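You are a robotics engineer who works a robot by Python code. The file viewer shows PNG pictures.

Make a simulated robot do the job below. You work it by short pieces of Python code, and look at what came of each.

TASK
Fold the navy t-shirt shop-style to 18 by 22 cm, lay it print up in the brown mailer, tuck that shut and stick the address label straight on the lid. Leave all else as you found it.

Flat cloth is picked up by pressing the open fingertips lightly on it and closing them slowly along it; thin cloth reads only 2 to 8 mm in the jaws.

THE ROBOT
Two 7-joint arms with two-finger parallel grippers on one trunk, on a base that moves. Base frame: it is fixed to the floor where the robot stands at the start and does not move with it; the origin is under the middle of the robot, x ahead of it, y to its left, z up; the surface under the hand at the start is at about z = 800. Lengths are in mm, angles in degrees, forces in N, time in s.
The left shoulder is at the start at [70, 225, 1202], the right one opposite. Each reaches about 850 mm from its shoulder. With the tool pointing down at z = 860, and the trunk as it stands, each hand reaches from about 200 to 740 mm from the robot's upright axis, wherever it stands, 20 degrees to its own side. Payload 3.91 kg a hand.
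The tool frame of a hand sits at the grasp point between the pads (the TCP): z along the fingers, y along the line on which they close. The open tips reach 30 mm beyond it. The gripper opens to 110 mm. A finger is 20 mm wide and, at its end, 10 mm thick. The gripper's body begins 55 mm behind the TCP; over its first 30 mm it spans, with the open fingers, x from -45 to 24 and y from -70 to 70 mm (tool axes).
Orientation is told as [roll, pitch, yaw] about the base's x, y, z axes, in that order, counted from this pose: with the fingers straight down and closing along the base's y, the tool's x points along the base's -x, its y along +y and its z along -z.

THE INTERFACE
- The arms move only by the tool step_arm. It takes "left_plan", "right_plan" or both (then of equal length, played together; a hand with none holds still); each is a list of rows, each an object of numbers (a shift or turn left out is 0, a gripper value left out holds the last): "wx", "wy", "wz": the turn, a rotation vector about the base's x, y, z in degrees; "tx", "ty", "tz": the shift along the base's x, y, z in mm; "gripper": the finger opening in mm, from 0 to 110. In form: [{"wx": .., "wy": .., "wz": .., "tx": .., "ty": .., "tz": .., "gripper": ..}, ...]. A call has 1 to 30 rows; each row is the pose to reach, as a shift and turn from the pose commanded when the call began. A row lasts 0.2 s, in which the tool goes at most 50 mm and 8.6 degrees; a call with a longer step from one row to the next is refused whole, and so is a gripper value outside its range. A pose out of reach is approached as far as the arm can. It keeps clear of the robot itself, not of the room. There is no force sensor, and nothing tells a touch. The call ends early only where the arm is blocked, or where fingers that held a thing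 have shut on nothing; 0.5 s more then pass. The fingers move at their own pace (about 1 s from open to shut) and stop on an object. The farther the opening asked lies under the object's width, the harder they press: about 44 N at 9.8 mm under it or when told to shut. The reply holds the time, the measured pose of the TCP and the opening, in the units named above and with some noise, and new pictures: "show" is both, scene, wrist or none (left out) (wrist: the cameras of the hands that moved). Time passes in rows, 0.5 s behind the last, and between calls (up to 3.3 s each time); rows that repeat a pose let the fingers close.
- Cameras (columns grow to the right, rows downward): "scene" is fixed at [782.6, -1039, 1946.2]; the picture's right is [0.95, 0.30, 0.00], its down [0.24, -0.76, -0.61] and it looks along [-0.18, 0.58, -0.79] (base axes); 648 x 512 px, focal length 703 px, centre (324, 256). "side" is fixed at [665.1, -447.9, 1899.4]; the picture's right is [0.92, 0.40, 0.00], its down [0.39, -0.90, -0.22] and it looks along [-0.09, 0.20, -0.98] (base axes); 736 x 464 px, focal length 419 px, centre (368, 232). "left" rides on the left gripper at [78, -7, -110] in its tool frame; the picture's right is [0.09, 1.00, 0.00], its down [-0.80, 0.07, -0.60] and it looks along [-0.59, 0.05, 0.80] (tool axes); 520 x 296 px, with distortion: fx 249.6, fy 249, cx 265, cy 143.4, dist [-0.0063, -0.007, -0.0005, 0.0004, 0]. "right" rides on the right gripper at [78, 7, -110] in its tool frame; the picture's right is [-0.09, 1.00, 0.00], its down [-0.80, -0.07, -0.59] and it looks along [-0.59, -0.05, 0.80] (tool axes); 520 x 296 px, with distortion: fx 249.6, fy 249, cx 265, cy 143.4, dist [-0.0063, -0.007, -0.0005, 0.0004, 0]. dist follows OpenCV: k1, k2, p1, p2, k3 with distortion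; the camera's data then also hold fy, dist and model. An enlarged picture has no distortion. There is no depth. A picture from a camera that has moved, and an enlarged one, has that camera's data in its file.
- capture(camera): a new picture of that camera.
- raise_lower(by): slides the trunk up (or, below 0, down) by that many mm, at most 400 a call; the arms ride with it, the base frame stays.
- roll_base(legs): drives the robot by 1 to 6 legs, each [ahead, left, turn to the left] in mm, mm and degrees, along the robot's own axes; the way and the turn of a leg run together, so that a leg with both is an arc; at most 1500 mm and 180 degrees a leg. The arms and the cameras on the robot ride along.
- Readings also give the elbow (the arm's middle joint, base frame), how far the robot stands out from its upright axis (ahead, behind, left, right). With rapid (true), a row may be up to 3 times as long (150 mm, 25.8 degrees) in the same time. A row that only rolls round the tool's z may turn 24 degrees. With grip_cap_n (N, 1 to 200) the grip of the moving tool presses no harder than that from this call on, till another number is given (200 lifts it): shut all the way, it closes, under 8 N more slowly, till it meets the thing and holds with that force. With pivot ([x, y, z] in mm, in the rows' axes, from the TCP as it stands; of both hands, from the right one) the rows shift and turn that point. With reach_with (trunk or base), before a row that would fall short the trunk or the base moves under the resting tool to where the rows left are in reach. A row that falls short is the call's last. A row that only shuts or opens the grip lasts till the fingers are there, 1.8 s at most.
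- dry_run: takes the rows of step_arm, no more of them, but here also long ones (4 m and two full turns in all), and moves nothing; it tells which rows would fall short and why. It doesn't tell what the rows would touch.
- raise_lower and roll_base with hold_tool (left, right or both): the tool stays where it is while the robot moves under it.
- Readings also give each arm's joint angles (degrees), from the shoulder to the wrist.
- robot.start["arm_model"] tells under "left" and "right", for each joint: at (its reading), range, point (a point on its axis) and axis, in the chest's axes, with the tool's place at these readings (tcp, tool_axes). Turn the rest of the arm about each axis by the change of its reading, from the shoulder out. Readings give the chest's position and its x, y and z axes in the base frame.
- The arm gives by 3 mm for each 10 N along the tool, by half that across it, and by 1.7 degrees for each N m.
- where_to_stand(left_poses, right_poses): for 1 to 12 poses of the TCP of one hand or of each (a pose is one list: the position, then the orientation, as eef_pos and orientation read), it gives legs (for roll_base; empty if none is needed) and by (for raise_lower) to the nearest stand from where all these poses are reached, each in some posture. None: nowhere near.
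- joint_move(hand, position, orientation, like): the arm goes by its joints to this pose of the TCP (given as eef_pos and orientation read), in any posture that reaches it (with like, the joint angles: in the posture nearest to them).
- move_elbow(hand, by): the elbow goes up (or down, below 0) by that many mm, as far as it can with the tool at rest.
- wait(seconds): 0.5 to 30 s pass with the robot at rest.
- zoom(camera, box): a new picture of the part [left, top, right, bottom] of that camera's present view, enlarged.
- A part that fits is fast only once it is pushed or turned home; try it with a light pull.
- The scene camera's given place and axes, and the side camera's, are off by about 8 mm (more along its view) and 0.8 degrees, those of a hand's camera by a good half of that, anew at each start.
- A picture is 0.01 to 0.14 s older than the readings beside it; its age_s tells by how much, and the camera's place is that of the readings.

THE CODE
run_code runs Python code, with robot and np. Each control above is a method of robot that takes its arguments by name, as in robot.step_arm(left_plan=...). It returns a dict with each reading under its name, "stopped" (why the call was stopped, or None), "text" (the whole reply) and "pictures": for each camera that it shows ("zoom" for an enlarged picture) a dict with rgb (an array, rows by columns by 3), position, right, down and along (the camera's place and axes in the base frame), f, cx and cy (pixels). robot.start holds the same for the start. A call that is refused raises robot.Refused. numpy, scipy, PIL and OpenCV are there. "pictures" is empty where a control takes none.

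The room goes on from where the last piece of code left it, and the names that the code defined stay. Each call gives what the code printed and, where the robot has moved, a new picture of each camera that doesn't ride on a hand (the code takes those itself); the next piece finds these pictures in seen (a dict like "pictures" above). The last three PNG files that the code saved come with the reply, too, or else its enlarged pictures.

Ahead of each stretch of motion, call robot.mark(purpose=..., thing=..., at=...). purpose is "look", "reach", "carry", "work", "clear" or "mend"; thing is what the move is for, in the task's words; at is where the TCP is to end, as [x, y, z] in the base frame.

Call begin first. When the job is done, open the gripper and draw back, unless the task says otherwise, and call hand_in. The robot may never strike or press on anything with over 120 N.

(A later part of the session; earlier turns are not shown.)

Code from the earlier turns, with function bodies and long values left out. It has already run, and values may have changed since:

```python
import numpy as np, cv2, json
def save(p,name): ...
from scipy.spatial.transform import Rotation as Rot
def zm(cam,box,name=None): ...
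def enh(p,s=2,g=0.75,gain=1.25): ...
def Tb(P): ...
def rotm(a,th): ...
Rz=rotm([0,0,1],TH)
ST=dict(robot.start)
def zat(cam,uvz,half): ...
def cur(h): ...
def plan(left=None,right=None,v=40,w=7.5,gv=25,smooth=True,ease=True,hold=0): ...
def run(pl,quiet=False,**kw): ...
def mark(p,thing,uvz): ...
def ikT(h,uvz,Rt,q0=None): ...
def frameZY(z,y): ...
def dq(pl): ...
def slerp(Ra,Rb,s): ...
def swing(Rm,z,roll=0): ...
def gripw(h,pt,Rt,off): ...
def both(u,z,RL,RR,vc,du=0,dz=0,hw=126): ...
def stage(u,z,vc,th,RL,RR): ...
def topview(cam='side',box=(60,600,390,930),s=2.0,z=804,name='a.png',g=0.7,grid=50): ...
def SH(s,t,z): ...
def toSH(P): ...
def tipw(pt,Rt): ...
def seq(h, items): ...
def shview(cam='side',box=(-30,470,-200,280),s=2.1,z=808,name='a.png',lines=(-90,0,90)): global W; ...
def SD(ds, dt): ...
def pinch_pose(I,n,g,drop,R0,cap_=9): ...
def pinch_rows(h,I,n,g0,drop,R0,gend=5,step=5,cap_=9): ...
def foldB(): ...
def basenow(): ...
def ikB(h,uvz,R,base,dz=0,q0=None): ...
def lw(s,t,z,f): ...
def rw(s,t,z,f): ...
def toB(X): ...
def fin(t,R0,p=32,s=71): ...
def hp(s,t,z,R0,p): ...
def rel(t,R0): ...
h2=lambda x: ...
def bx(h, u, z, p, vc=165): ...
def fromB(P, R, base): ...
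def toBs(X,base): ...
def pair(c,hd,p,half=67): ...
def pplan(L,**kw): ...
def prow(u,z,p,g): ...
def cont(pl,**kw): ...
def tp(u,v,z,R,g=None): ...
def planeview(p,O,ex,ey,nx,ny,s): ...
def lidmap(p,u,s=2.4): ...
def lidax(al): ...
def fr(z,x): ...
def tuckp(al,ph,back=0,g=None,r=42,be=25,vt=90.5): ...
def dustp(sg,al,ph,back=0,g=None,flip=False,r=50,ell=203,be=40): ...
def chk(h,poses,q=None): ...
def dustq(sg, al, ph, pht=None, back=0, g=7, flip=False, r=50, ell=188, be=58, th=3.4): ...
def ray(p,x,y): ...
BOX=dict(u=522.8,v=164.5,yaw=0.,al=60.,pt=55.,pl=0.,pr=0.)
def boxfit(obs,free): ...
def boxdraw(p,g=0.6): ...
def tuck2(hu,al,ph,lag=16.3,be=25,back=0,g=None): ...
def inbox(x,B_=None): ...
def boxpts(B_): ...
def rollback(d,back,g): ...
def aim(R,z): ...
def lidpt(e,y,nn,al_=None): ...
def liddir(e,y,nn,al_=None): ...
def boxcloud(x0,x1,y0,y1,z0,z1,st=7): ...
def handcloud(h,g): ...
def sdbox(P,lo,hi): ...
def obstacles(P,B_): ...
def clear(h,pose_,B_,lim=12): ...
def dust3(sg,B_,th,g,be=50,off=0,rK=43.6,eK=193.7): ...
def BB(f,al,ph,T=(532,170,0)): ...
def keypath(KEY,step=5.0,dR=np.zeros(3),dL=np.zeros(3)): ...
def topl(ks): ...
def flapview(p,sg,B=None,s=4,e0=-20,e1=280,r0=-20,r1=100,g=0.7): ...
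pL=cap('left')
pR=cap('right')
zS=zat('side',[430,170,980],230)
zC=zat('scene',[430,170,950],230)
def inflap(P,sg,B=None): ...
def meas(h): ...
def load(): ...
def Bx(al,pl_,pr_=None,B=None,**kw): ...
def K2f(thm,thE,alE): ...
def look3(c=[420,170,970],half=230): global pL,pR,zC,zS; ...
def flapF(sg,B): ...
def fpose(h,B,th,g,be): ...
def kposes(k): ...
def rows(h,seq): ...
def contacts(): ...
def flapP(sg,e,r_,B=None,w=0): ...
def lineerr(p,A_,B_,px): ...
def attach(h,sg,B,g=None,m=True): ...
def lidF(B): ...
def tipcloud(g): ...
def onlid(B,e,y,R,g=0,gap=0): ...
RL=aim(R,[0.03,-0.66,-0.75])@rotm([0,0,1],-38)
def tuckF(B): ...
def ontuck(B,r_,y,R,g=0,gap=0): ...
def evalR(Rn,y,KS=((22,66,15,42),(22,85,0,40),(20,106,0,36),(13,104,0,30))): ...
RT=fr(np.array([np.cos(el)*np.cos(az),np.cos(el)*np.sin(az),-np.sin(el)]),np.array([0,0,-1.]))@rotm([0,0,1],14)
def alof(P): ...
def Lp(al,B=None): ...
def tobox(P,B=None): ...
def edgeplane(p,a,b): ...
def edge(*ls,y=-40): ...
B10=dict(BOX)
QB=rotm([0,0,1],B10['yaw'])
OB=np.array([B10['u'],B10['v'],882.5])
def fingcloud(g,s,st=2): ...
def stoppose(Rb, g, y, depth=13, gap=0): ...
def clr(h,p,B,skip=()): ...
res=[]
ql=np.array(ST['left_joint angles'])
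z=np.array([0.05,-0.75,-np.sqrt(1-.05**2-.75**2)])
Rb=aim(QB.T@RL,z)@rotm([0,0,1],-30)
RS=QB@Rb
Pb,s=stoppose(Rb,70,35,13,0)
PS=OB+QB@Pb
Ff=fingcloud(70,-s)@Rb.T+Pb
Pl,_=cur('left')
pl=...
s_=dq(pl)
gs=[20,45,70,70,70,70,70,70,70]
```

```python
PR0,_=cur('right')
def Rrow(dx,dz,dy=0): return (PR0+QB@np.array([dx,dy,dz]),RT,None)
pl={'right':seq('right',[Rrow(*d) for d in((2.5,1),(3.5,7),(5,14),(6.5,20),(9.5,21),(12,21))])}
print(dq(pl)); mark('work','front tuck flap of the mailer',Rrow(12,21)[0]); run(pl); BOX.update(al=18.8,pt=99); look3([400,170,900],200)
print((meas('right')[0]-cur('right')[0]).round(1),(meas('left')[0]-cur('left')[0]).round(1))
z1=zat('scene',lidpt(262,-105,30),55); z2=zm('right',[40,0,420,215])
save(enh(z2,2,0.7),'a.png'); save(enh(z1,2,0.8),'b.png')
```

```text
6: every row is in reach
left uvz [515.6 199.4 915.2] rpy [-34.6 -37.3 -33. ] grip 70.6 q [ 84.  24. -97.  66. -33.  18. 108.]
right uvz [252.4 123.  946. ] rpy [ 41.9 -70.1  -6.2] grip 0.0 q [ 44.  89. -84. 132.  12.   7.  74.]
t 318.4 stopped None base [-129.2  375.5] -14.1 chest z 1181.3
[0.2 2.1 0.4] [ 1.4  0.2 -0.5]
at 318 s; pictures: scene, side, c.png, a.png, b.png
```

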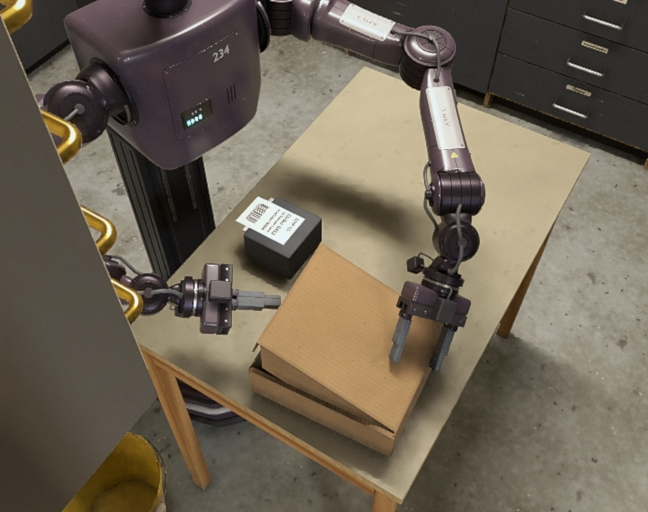

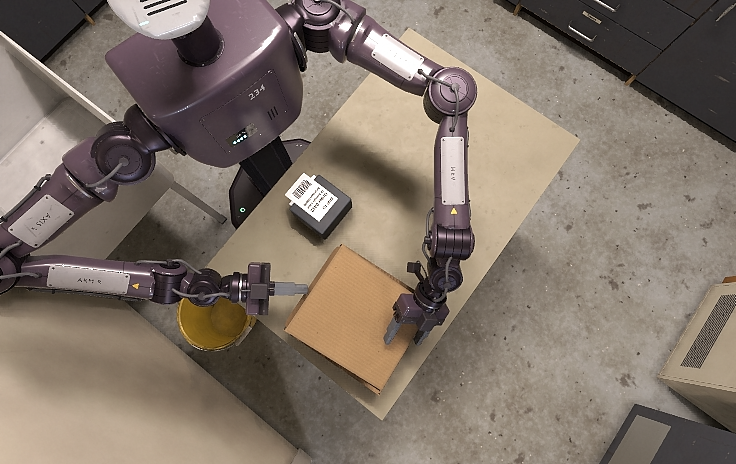

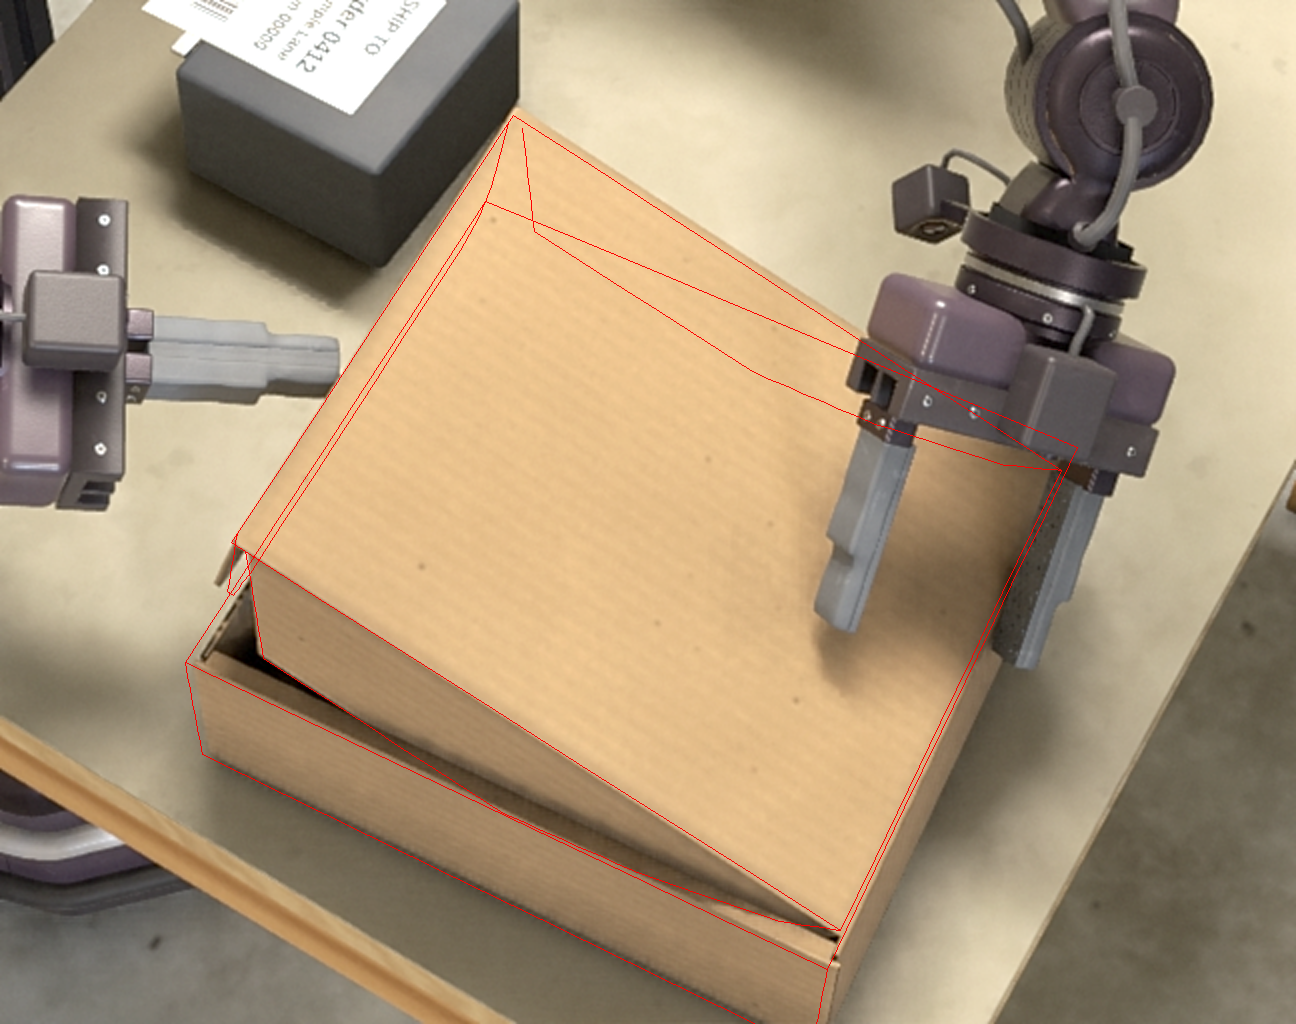

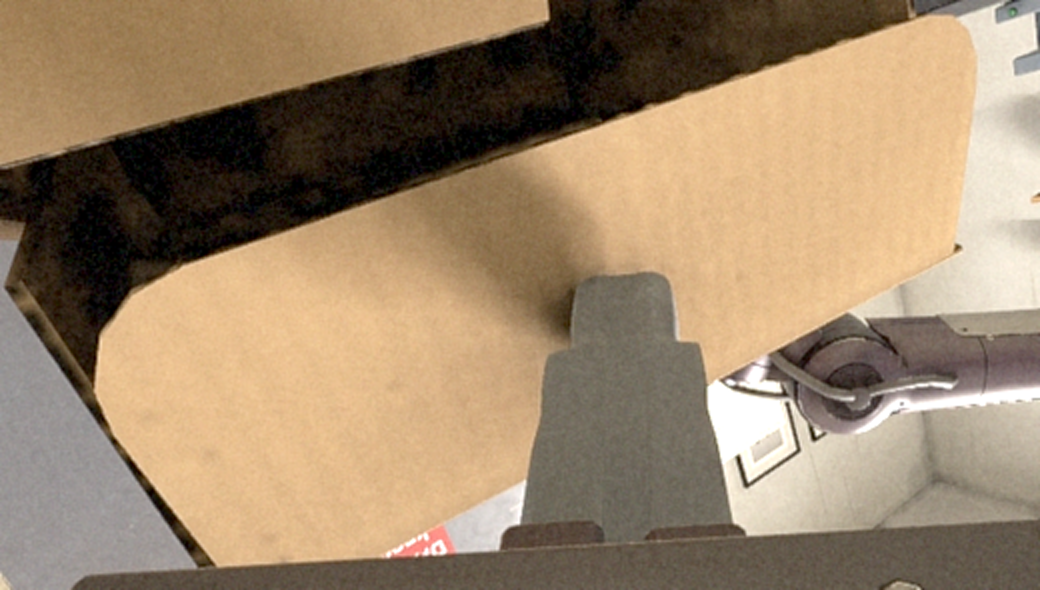

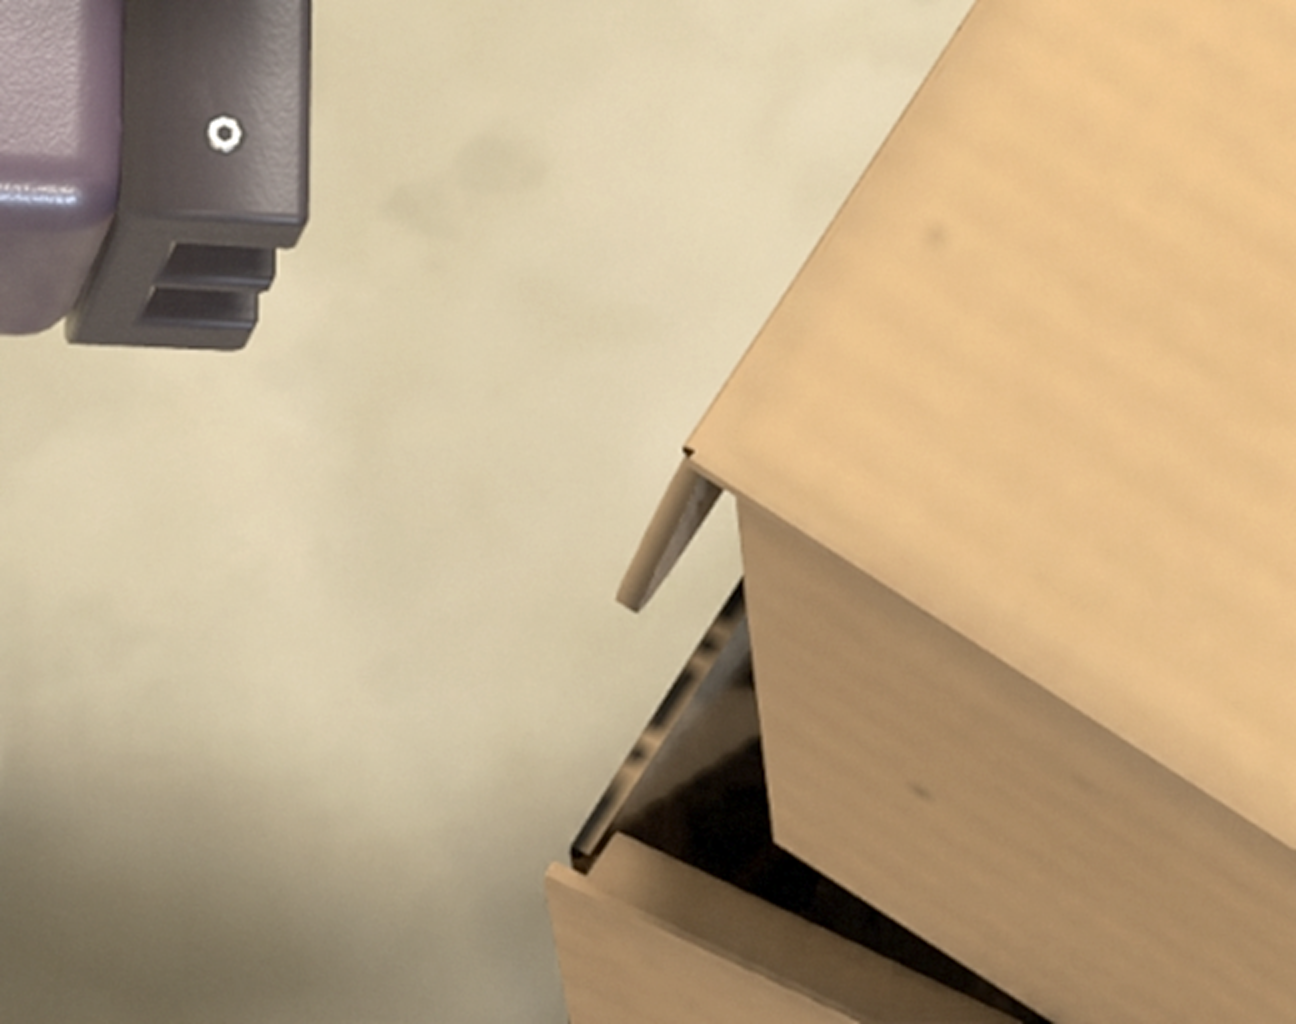

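```python
z3=zat('side',lidpt(262,-60,30),70); z4=zat('side',lidpt(0,-110,0,0),50)
obs=[(zC,dict(bR=(837,965))),(z1,dict(fR=(548,868)))]
boxfit(obs,['u','v'])
print('flap edge inner',edge((z1,(636,611),(720,490)),(z2,(200,258),(900,22)),y=-70))
print('wall top',edge((z1,(572,850),(743,578)),(z2,(0,167),(548,24)),y=-80))
print('crease',edge((z1,(686,447),(975,0)),(z2,(385,555),(950,257))))
T_=tobox(tipcloud(0)@meas('right')[1].T+meas('right')[0]); print(T_[np.argsort(-T_[:,0])[:2]].round(1))
save(boxdraw(zS),'a.png'); save(enh(z3,2,0.8),'b.png')
```

```text
{'u': 537.1, 'v': 176.5, 'yaw': 4.4, 'al': 18.8, 'pt': 99.0, 'pl': 87.0, 'pr': 87.0, 'pit': 0.0, 'rol': 0.0} rms 0.37 max 0.5
flap edge inner (array([-268.3,   17.4]), array([-0.,  0.]))
wall top (array([-267.7,   -2.3]), array([-0., -0.]))
crease (array([-250.3,   86.6]), array([ 0., -0.]))
[[-257.2  -26.    63.5]
 [-257.2  -23.1   61.6]]
at 318 s; pictures: a.png, b.png
```

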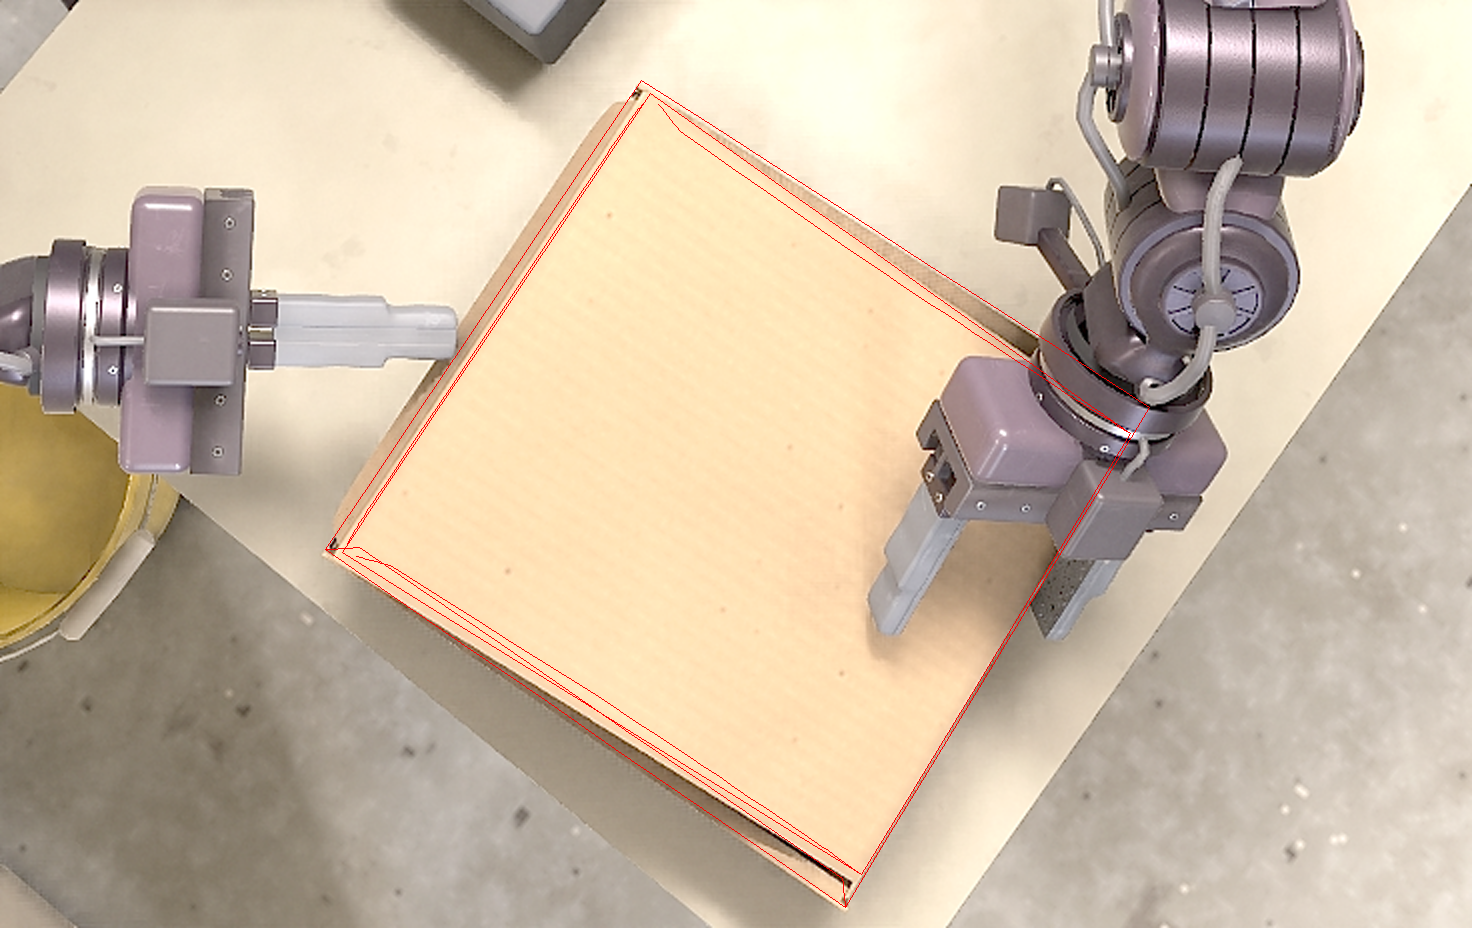

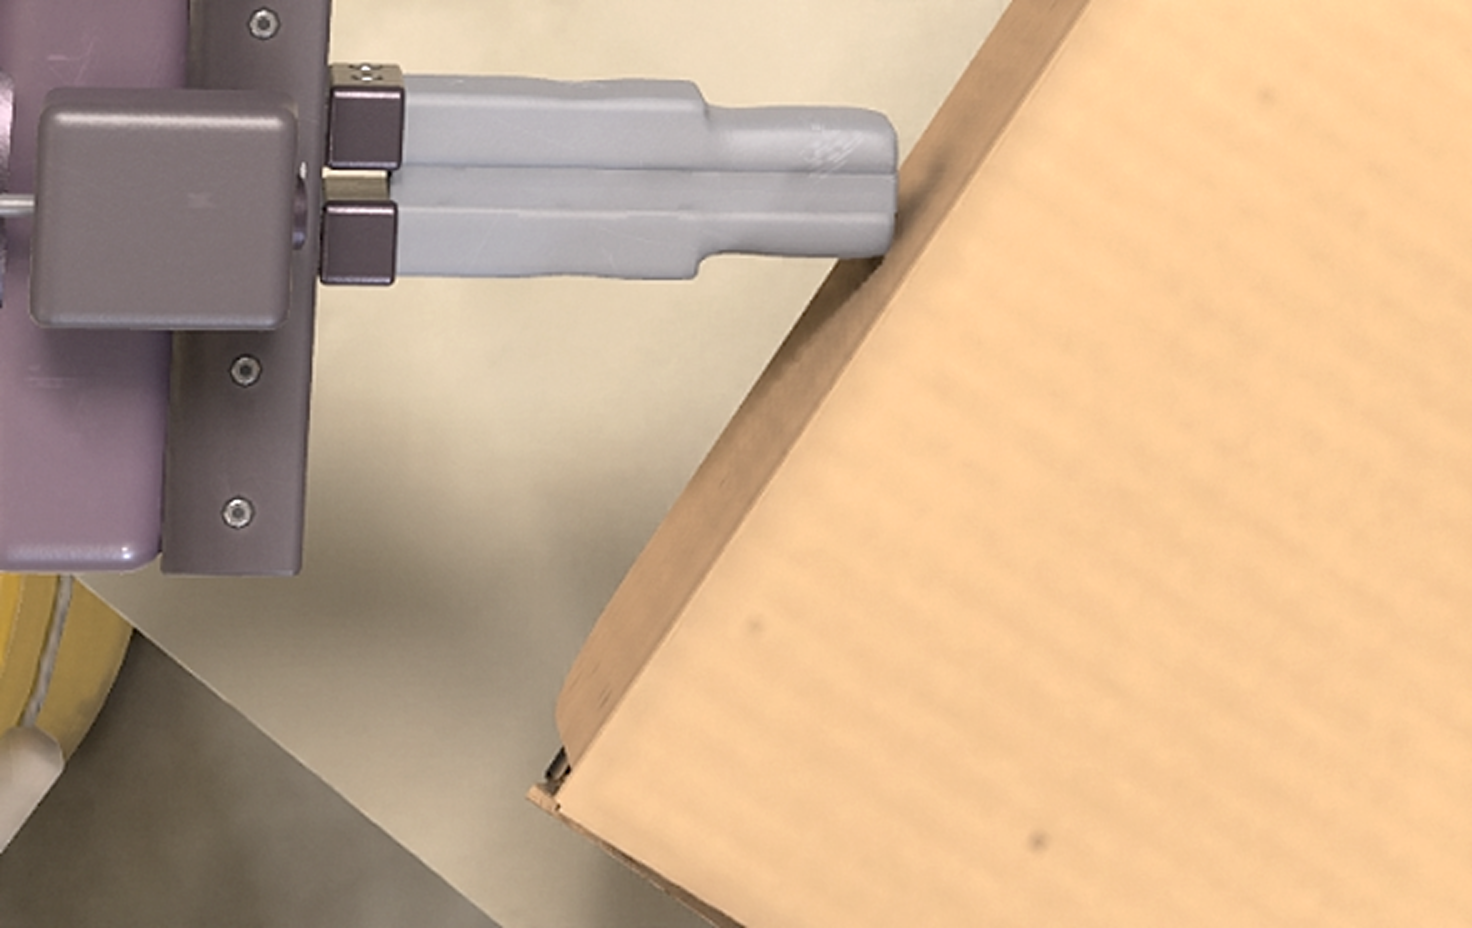

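```python
PR0,_=cur('right')
pl={'right':seq('right',[Rrow(*d) for d in((3,-1),(6,-4),(7.5,-8),(7,-12))])}
mark('work','front tuck flap of the mailer',Rrow(7,-12)[0]); run(pl); BOX.update(al=16.5,pt=105); look3([400,170,900],200)
print((meas('right')[0]-cur('right')[0]).round(1),(meas('left')[0]-cur('left')[0]).round(1))
z1=zat('scene',lidpt(262,-105,30),55); z2=zm('right',[40,0,420,215])
save(enh(z2,2,0.7),'a.png'); save(enh(z1,2,0.8),'b.png'); save(enh(zS,2,0.8),'c.png')
```

```text
left uvz [516.1 199.9 915.2] rpy [-34.4 -37.4 -33. ] grip 70.6 q [ 84.  24. -97.  66. -33.  18. 108.]
right uvz [258.9 123.6 934.7] rpy [ 42.1 -70.3  -6.4] grip 0.0 q [ 43.  86. -85. 129.  12.   8.  73.]
t 319.5 stopped None base [-129.2  375.5] -14.1 chest z 1181.3
[-0.2  2.1  1.1] [ 1.9  0.7 -0.5]
at 320 s; pictures: scene, side, a.png, b.png, c.png
```

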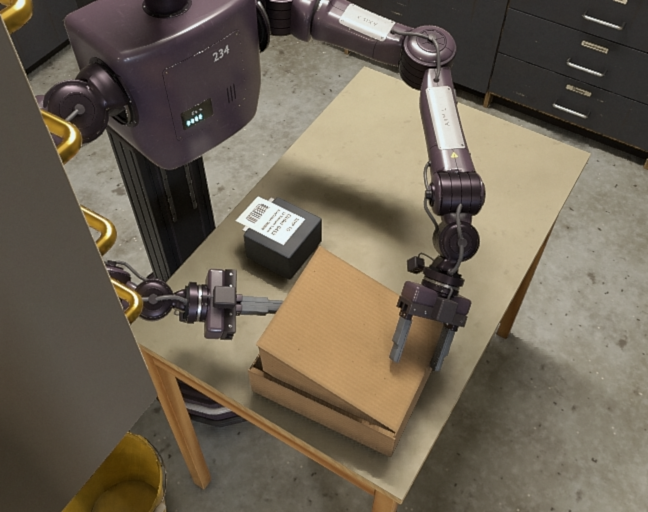

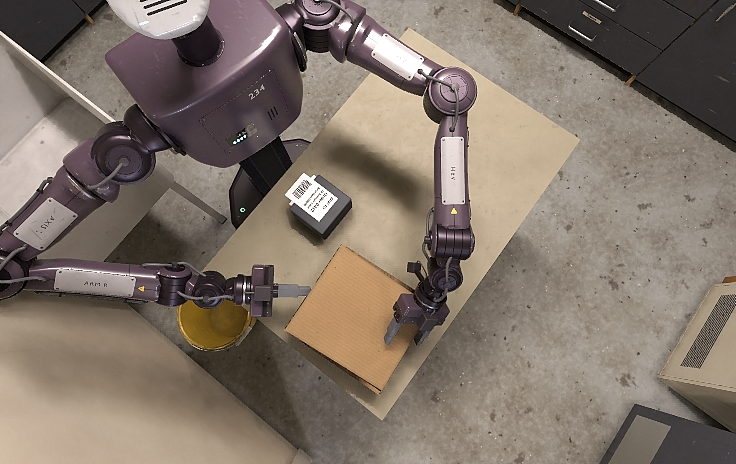

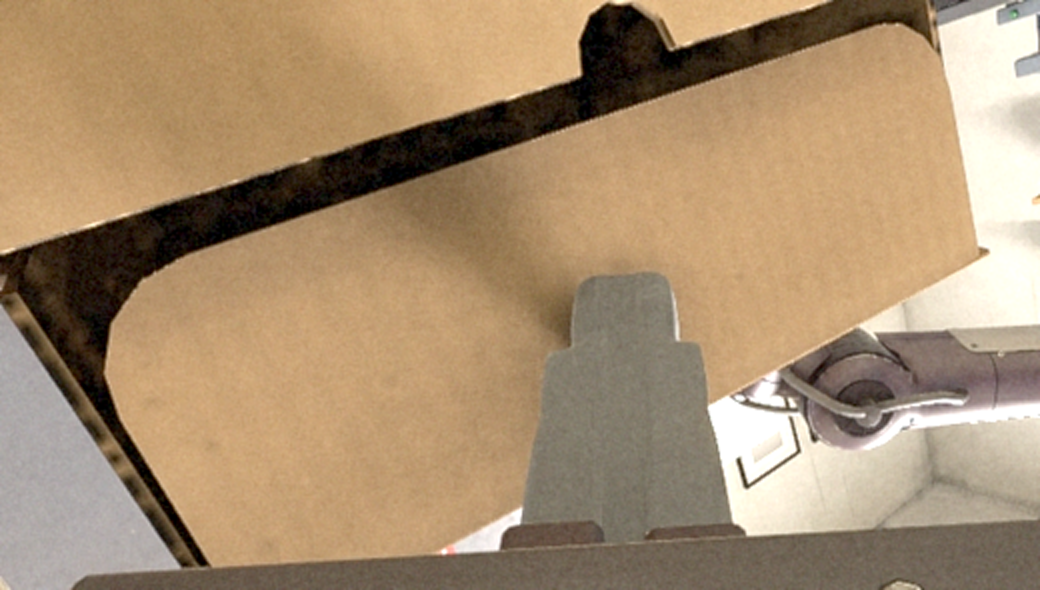

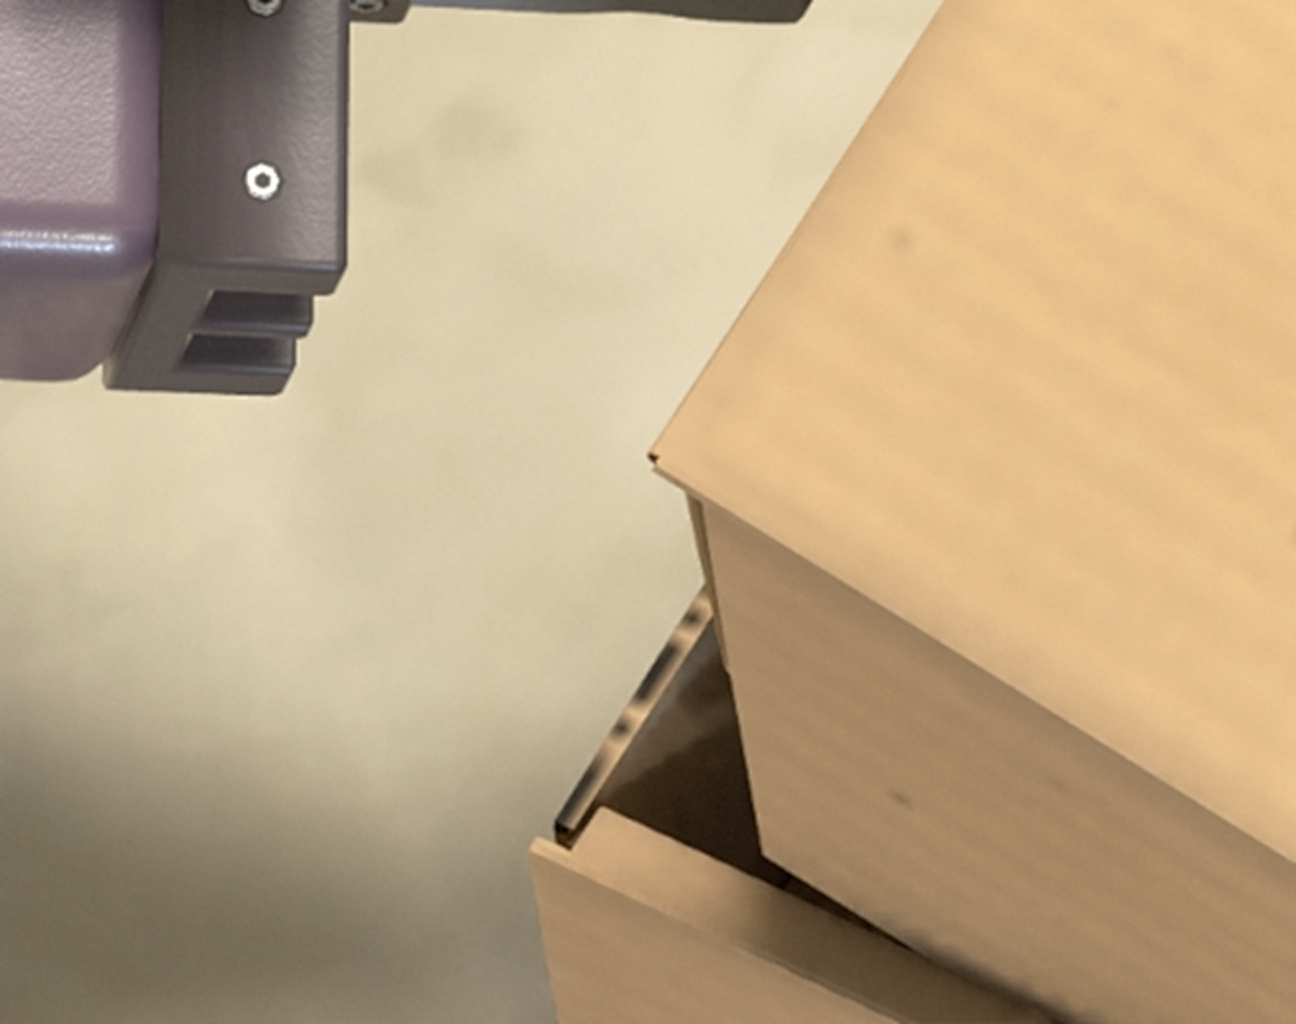

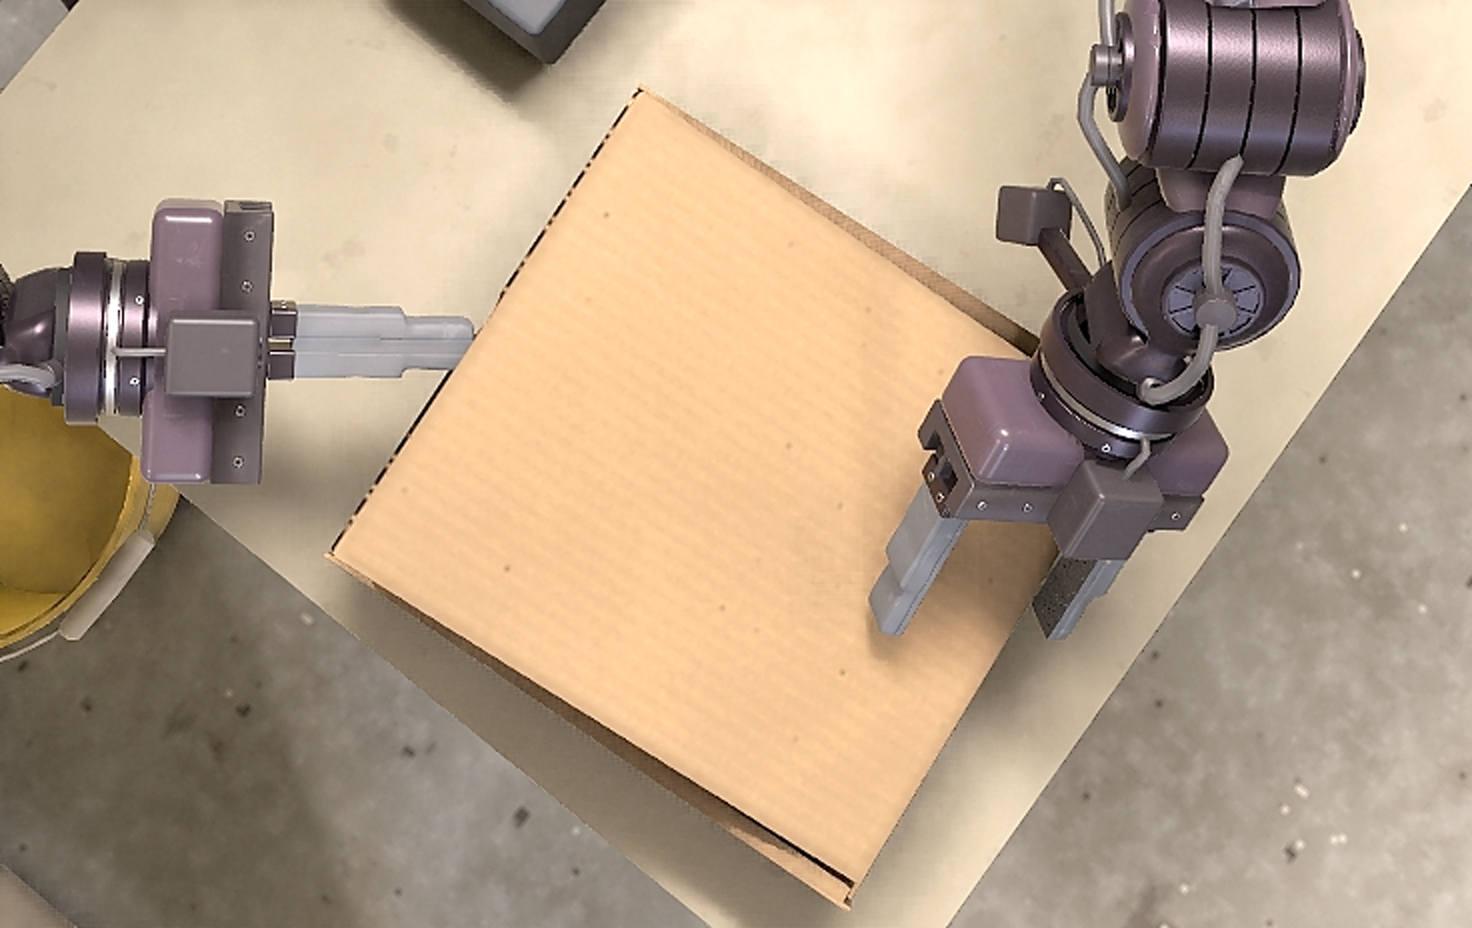

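```python
BOX.update(u=538,v=175.3,yaw=4.3); B11=dict(BOX); QB=rotm([0,0,1],B11['yaw']); OB=np.array([B11['u'],B11['v'],882.5])
Rb=QB.T@RS; Pl,_=cur('left'); Pb0=tobox(Pl); print('now',Pb0.round(1),stoppose(Rb,70,35,13,0)[0].round(1),Rb[:,1].round(2))
def limang(Pb,g=70):
    Ff=fingcloud(g,-1)@Rb.T+Pb; a=np.degrees(np.arctan2(Ff[:,2]-1.7,-Ff[:,0])); i=np.argmin(a); return a[i].round(1),Ff[i].round()
for d in (13,17,21,25,28): Pb,_=stoppose(Rb,70,35,d,0); print(d,Pb.round(1),limang(Pb),clear('left',(OB+QB@Pb,RS,70),dict(B11,al=11),15))
```

```text
now [-22.   25.6  33.2] [-19.6  26.9  33.2] [ 0.77  0.45 -0.45]
13 [-19.6  26.9  33.2] (np.float64(22.8), array([-51.,  -7.,  23.])) fing-wall:0 fing-lid:2
17 [-19.3  22.6  29.2] (np.float64(19.1), array([-51., -11.,  19.])) fing-wall:0 fing-lid:1
21 [-19.   18.1  25.2] (np.float64(15.0), array([-51., -15.,  15.])) fing-wall:0 fing-lid:2
25 [-18.7  13.6  21.2] (np.float64(10.8), array([-50., -20.,  11.])) fing-wall:0 fing-lid:-0
28 [-18.4   9.1  18.2] (np.float64(7.5), array([-50., -24.,   8.])) fing-wall:0 fing-lid:-1 body-lid:14
at 320 s; pictures: none, as the robot has not moved
```

```python
PR0,_=cur('right'); Pl,_=cur('left')
ds=((-1,-4),(-2.7,-10),(-4.5,-16),(-6.3,-21),(-7.5,-24))
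pl={'right':seq('right',[Rrow(*d) for d in ds]),'left':seq('left',[(Pl+QB@np.array([0.03*d,0,-d]),RS,None) for d in (3,6,9,11,12)])}
for d in ds[-2:]: print(clear('right',Rrow(*d)[:2]+(0,),dict(B11,al=11,pt=102),15))
mark('work','front tuck flap of the mailer',Rrow(*ds[-1])[0]); run(pl); BOX.update(al=11.3,pt=101); look3([400,170,900],200)
print((meas('right')[0]-cur('right')[0]).round(1),(meas('left')[0]-cur('left')[0]).round(1))
z1=zat('scene',lidpt(262,-105,30),55); z2=zm('right',[40,0,420,215])
save(np.vstack([enh(z2,2,0.7),enh(pL,2,0.7)]),'a.png'); save(enh(z1,2,0.8),'b.png'); save(boxdraw(zC,0.8),'c.png')
```

```text
fing-wall:13 fing-tuck:-1
fing-wall:10 fing-tuck:-1
!! left off by [ 2.8 -0.1  2. ] 0.9
left uvz [517.3 199.2 905.7] rpy [-34.4 -37.7 -33.1] grip 70.6 q [ 84.  24. -99.  66. -31.  18. 109.]
right uvz [252.6 123.  910.5] rpy [ 42.  -70.3  -6.4] grip 0.0 q [ 40.  84. -86. 127.  15.   9.  70.]
t 320.8 stopped None base [-129.2  375.6] -14.1 chest z 1181.4
[0.9 2.1 0.9] [ 2.8 -0.1  2. ]
at 321 s; pictures: scene, side, a.png, b.png, c.png
```

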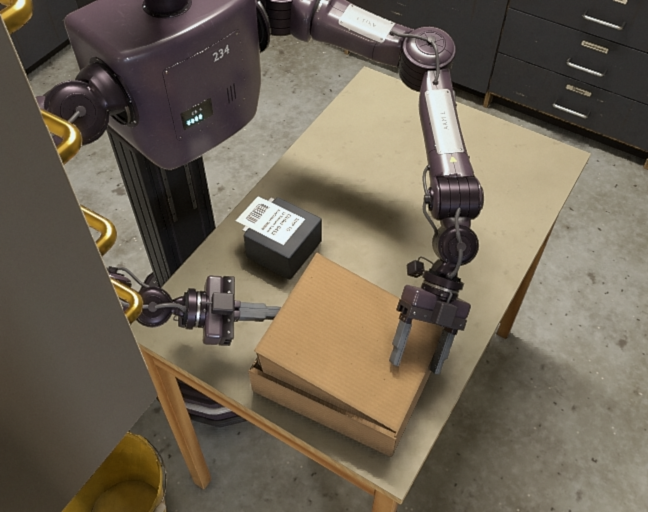

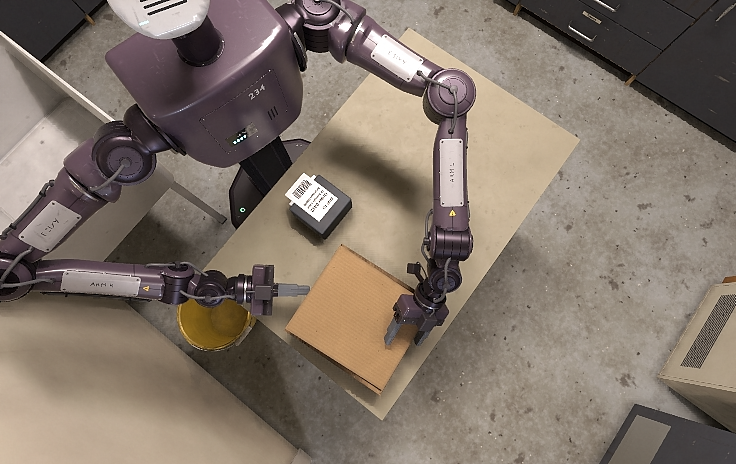

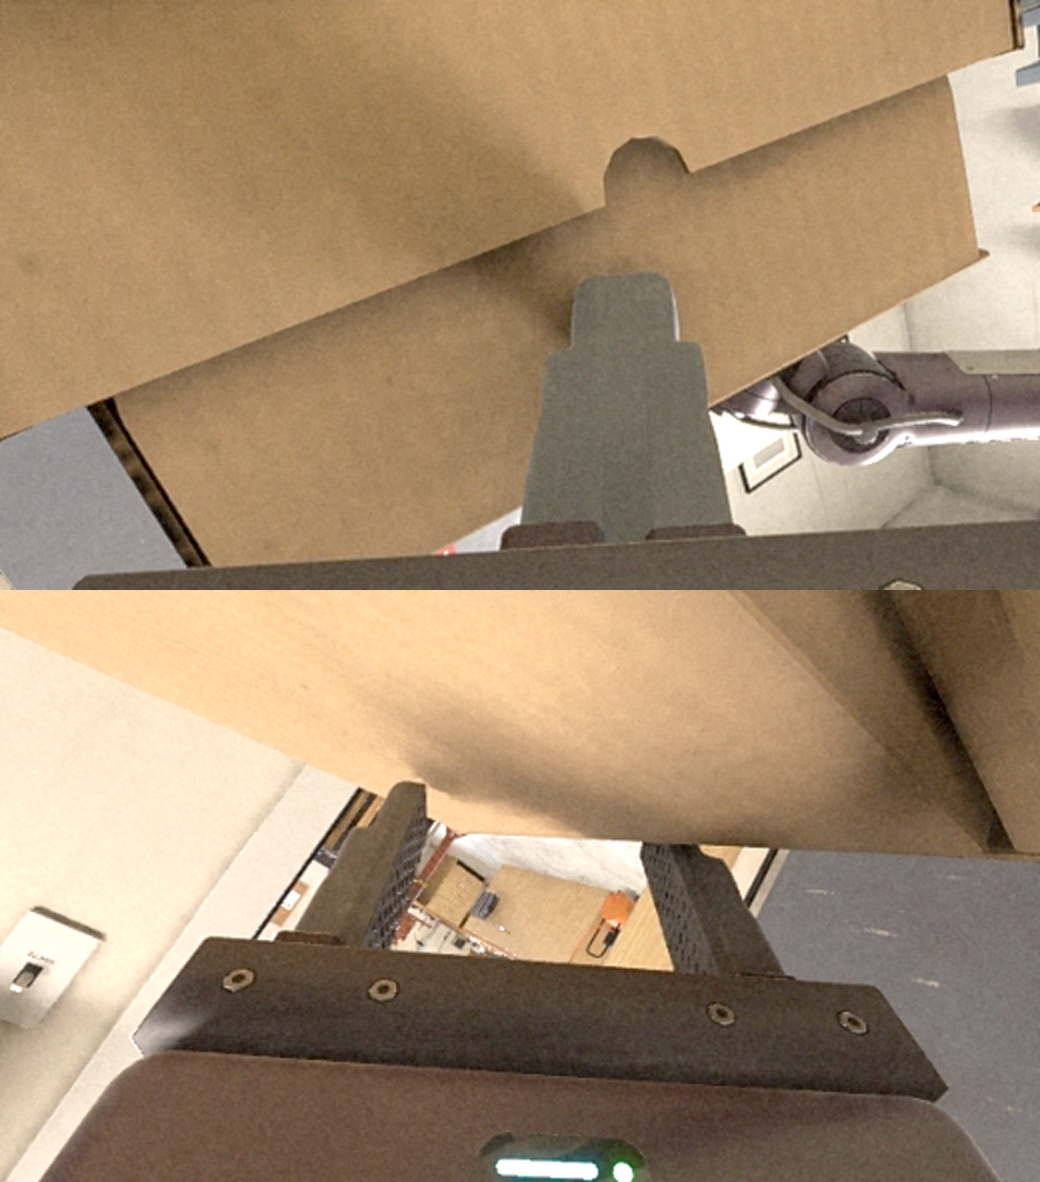

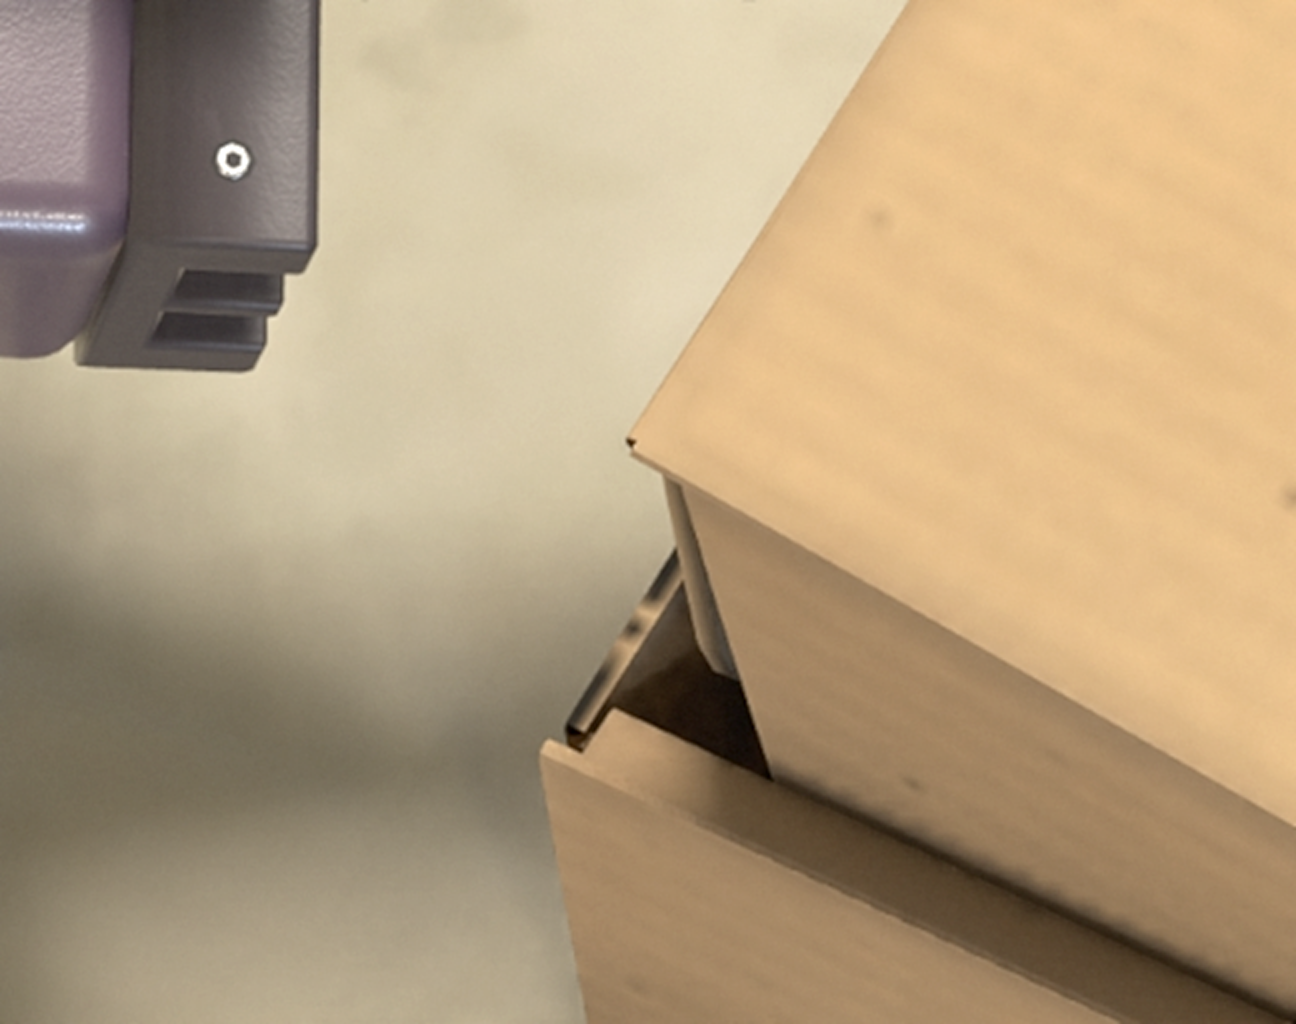

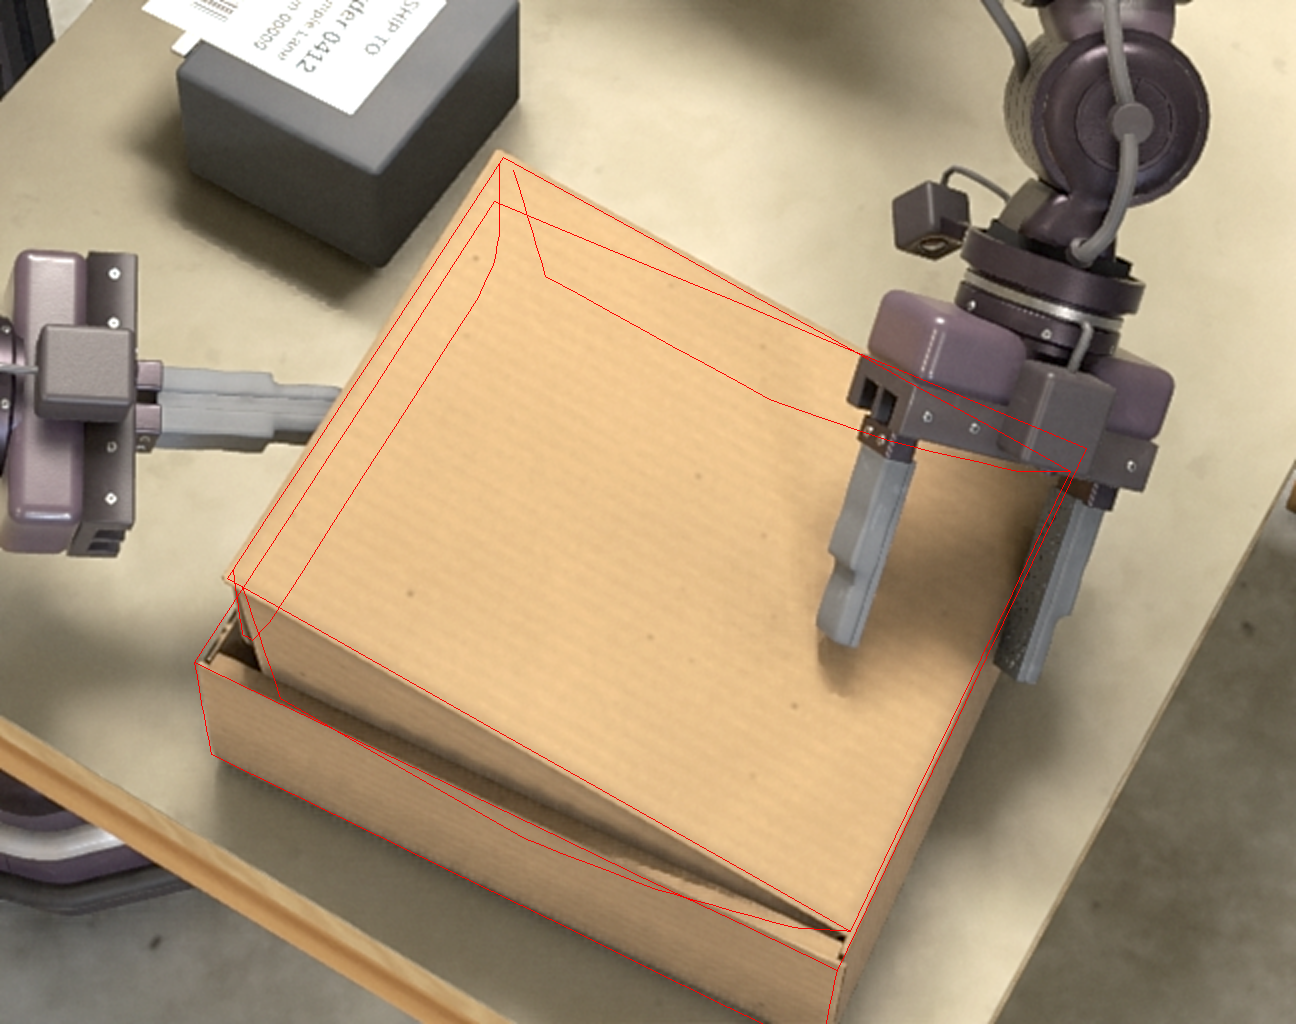

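```python
l1=zat('scene',[125,327,870],85); l2=zat('side',[125,327,870],85)
save(enh(l1,2,1.0),'a.png'); save(enh(l2,2,1.0),'b.png')
```

```text
at 321 s; pictures: a.png, b.png
```

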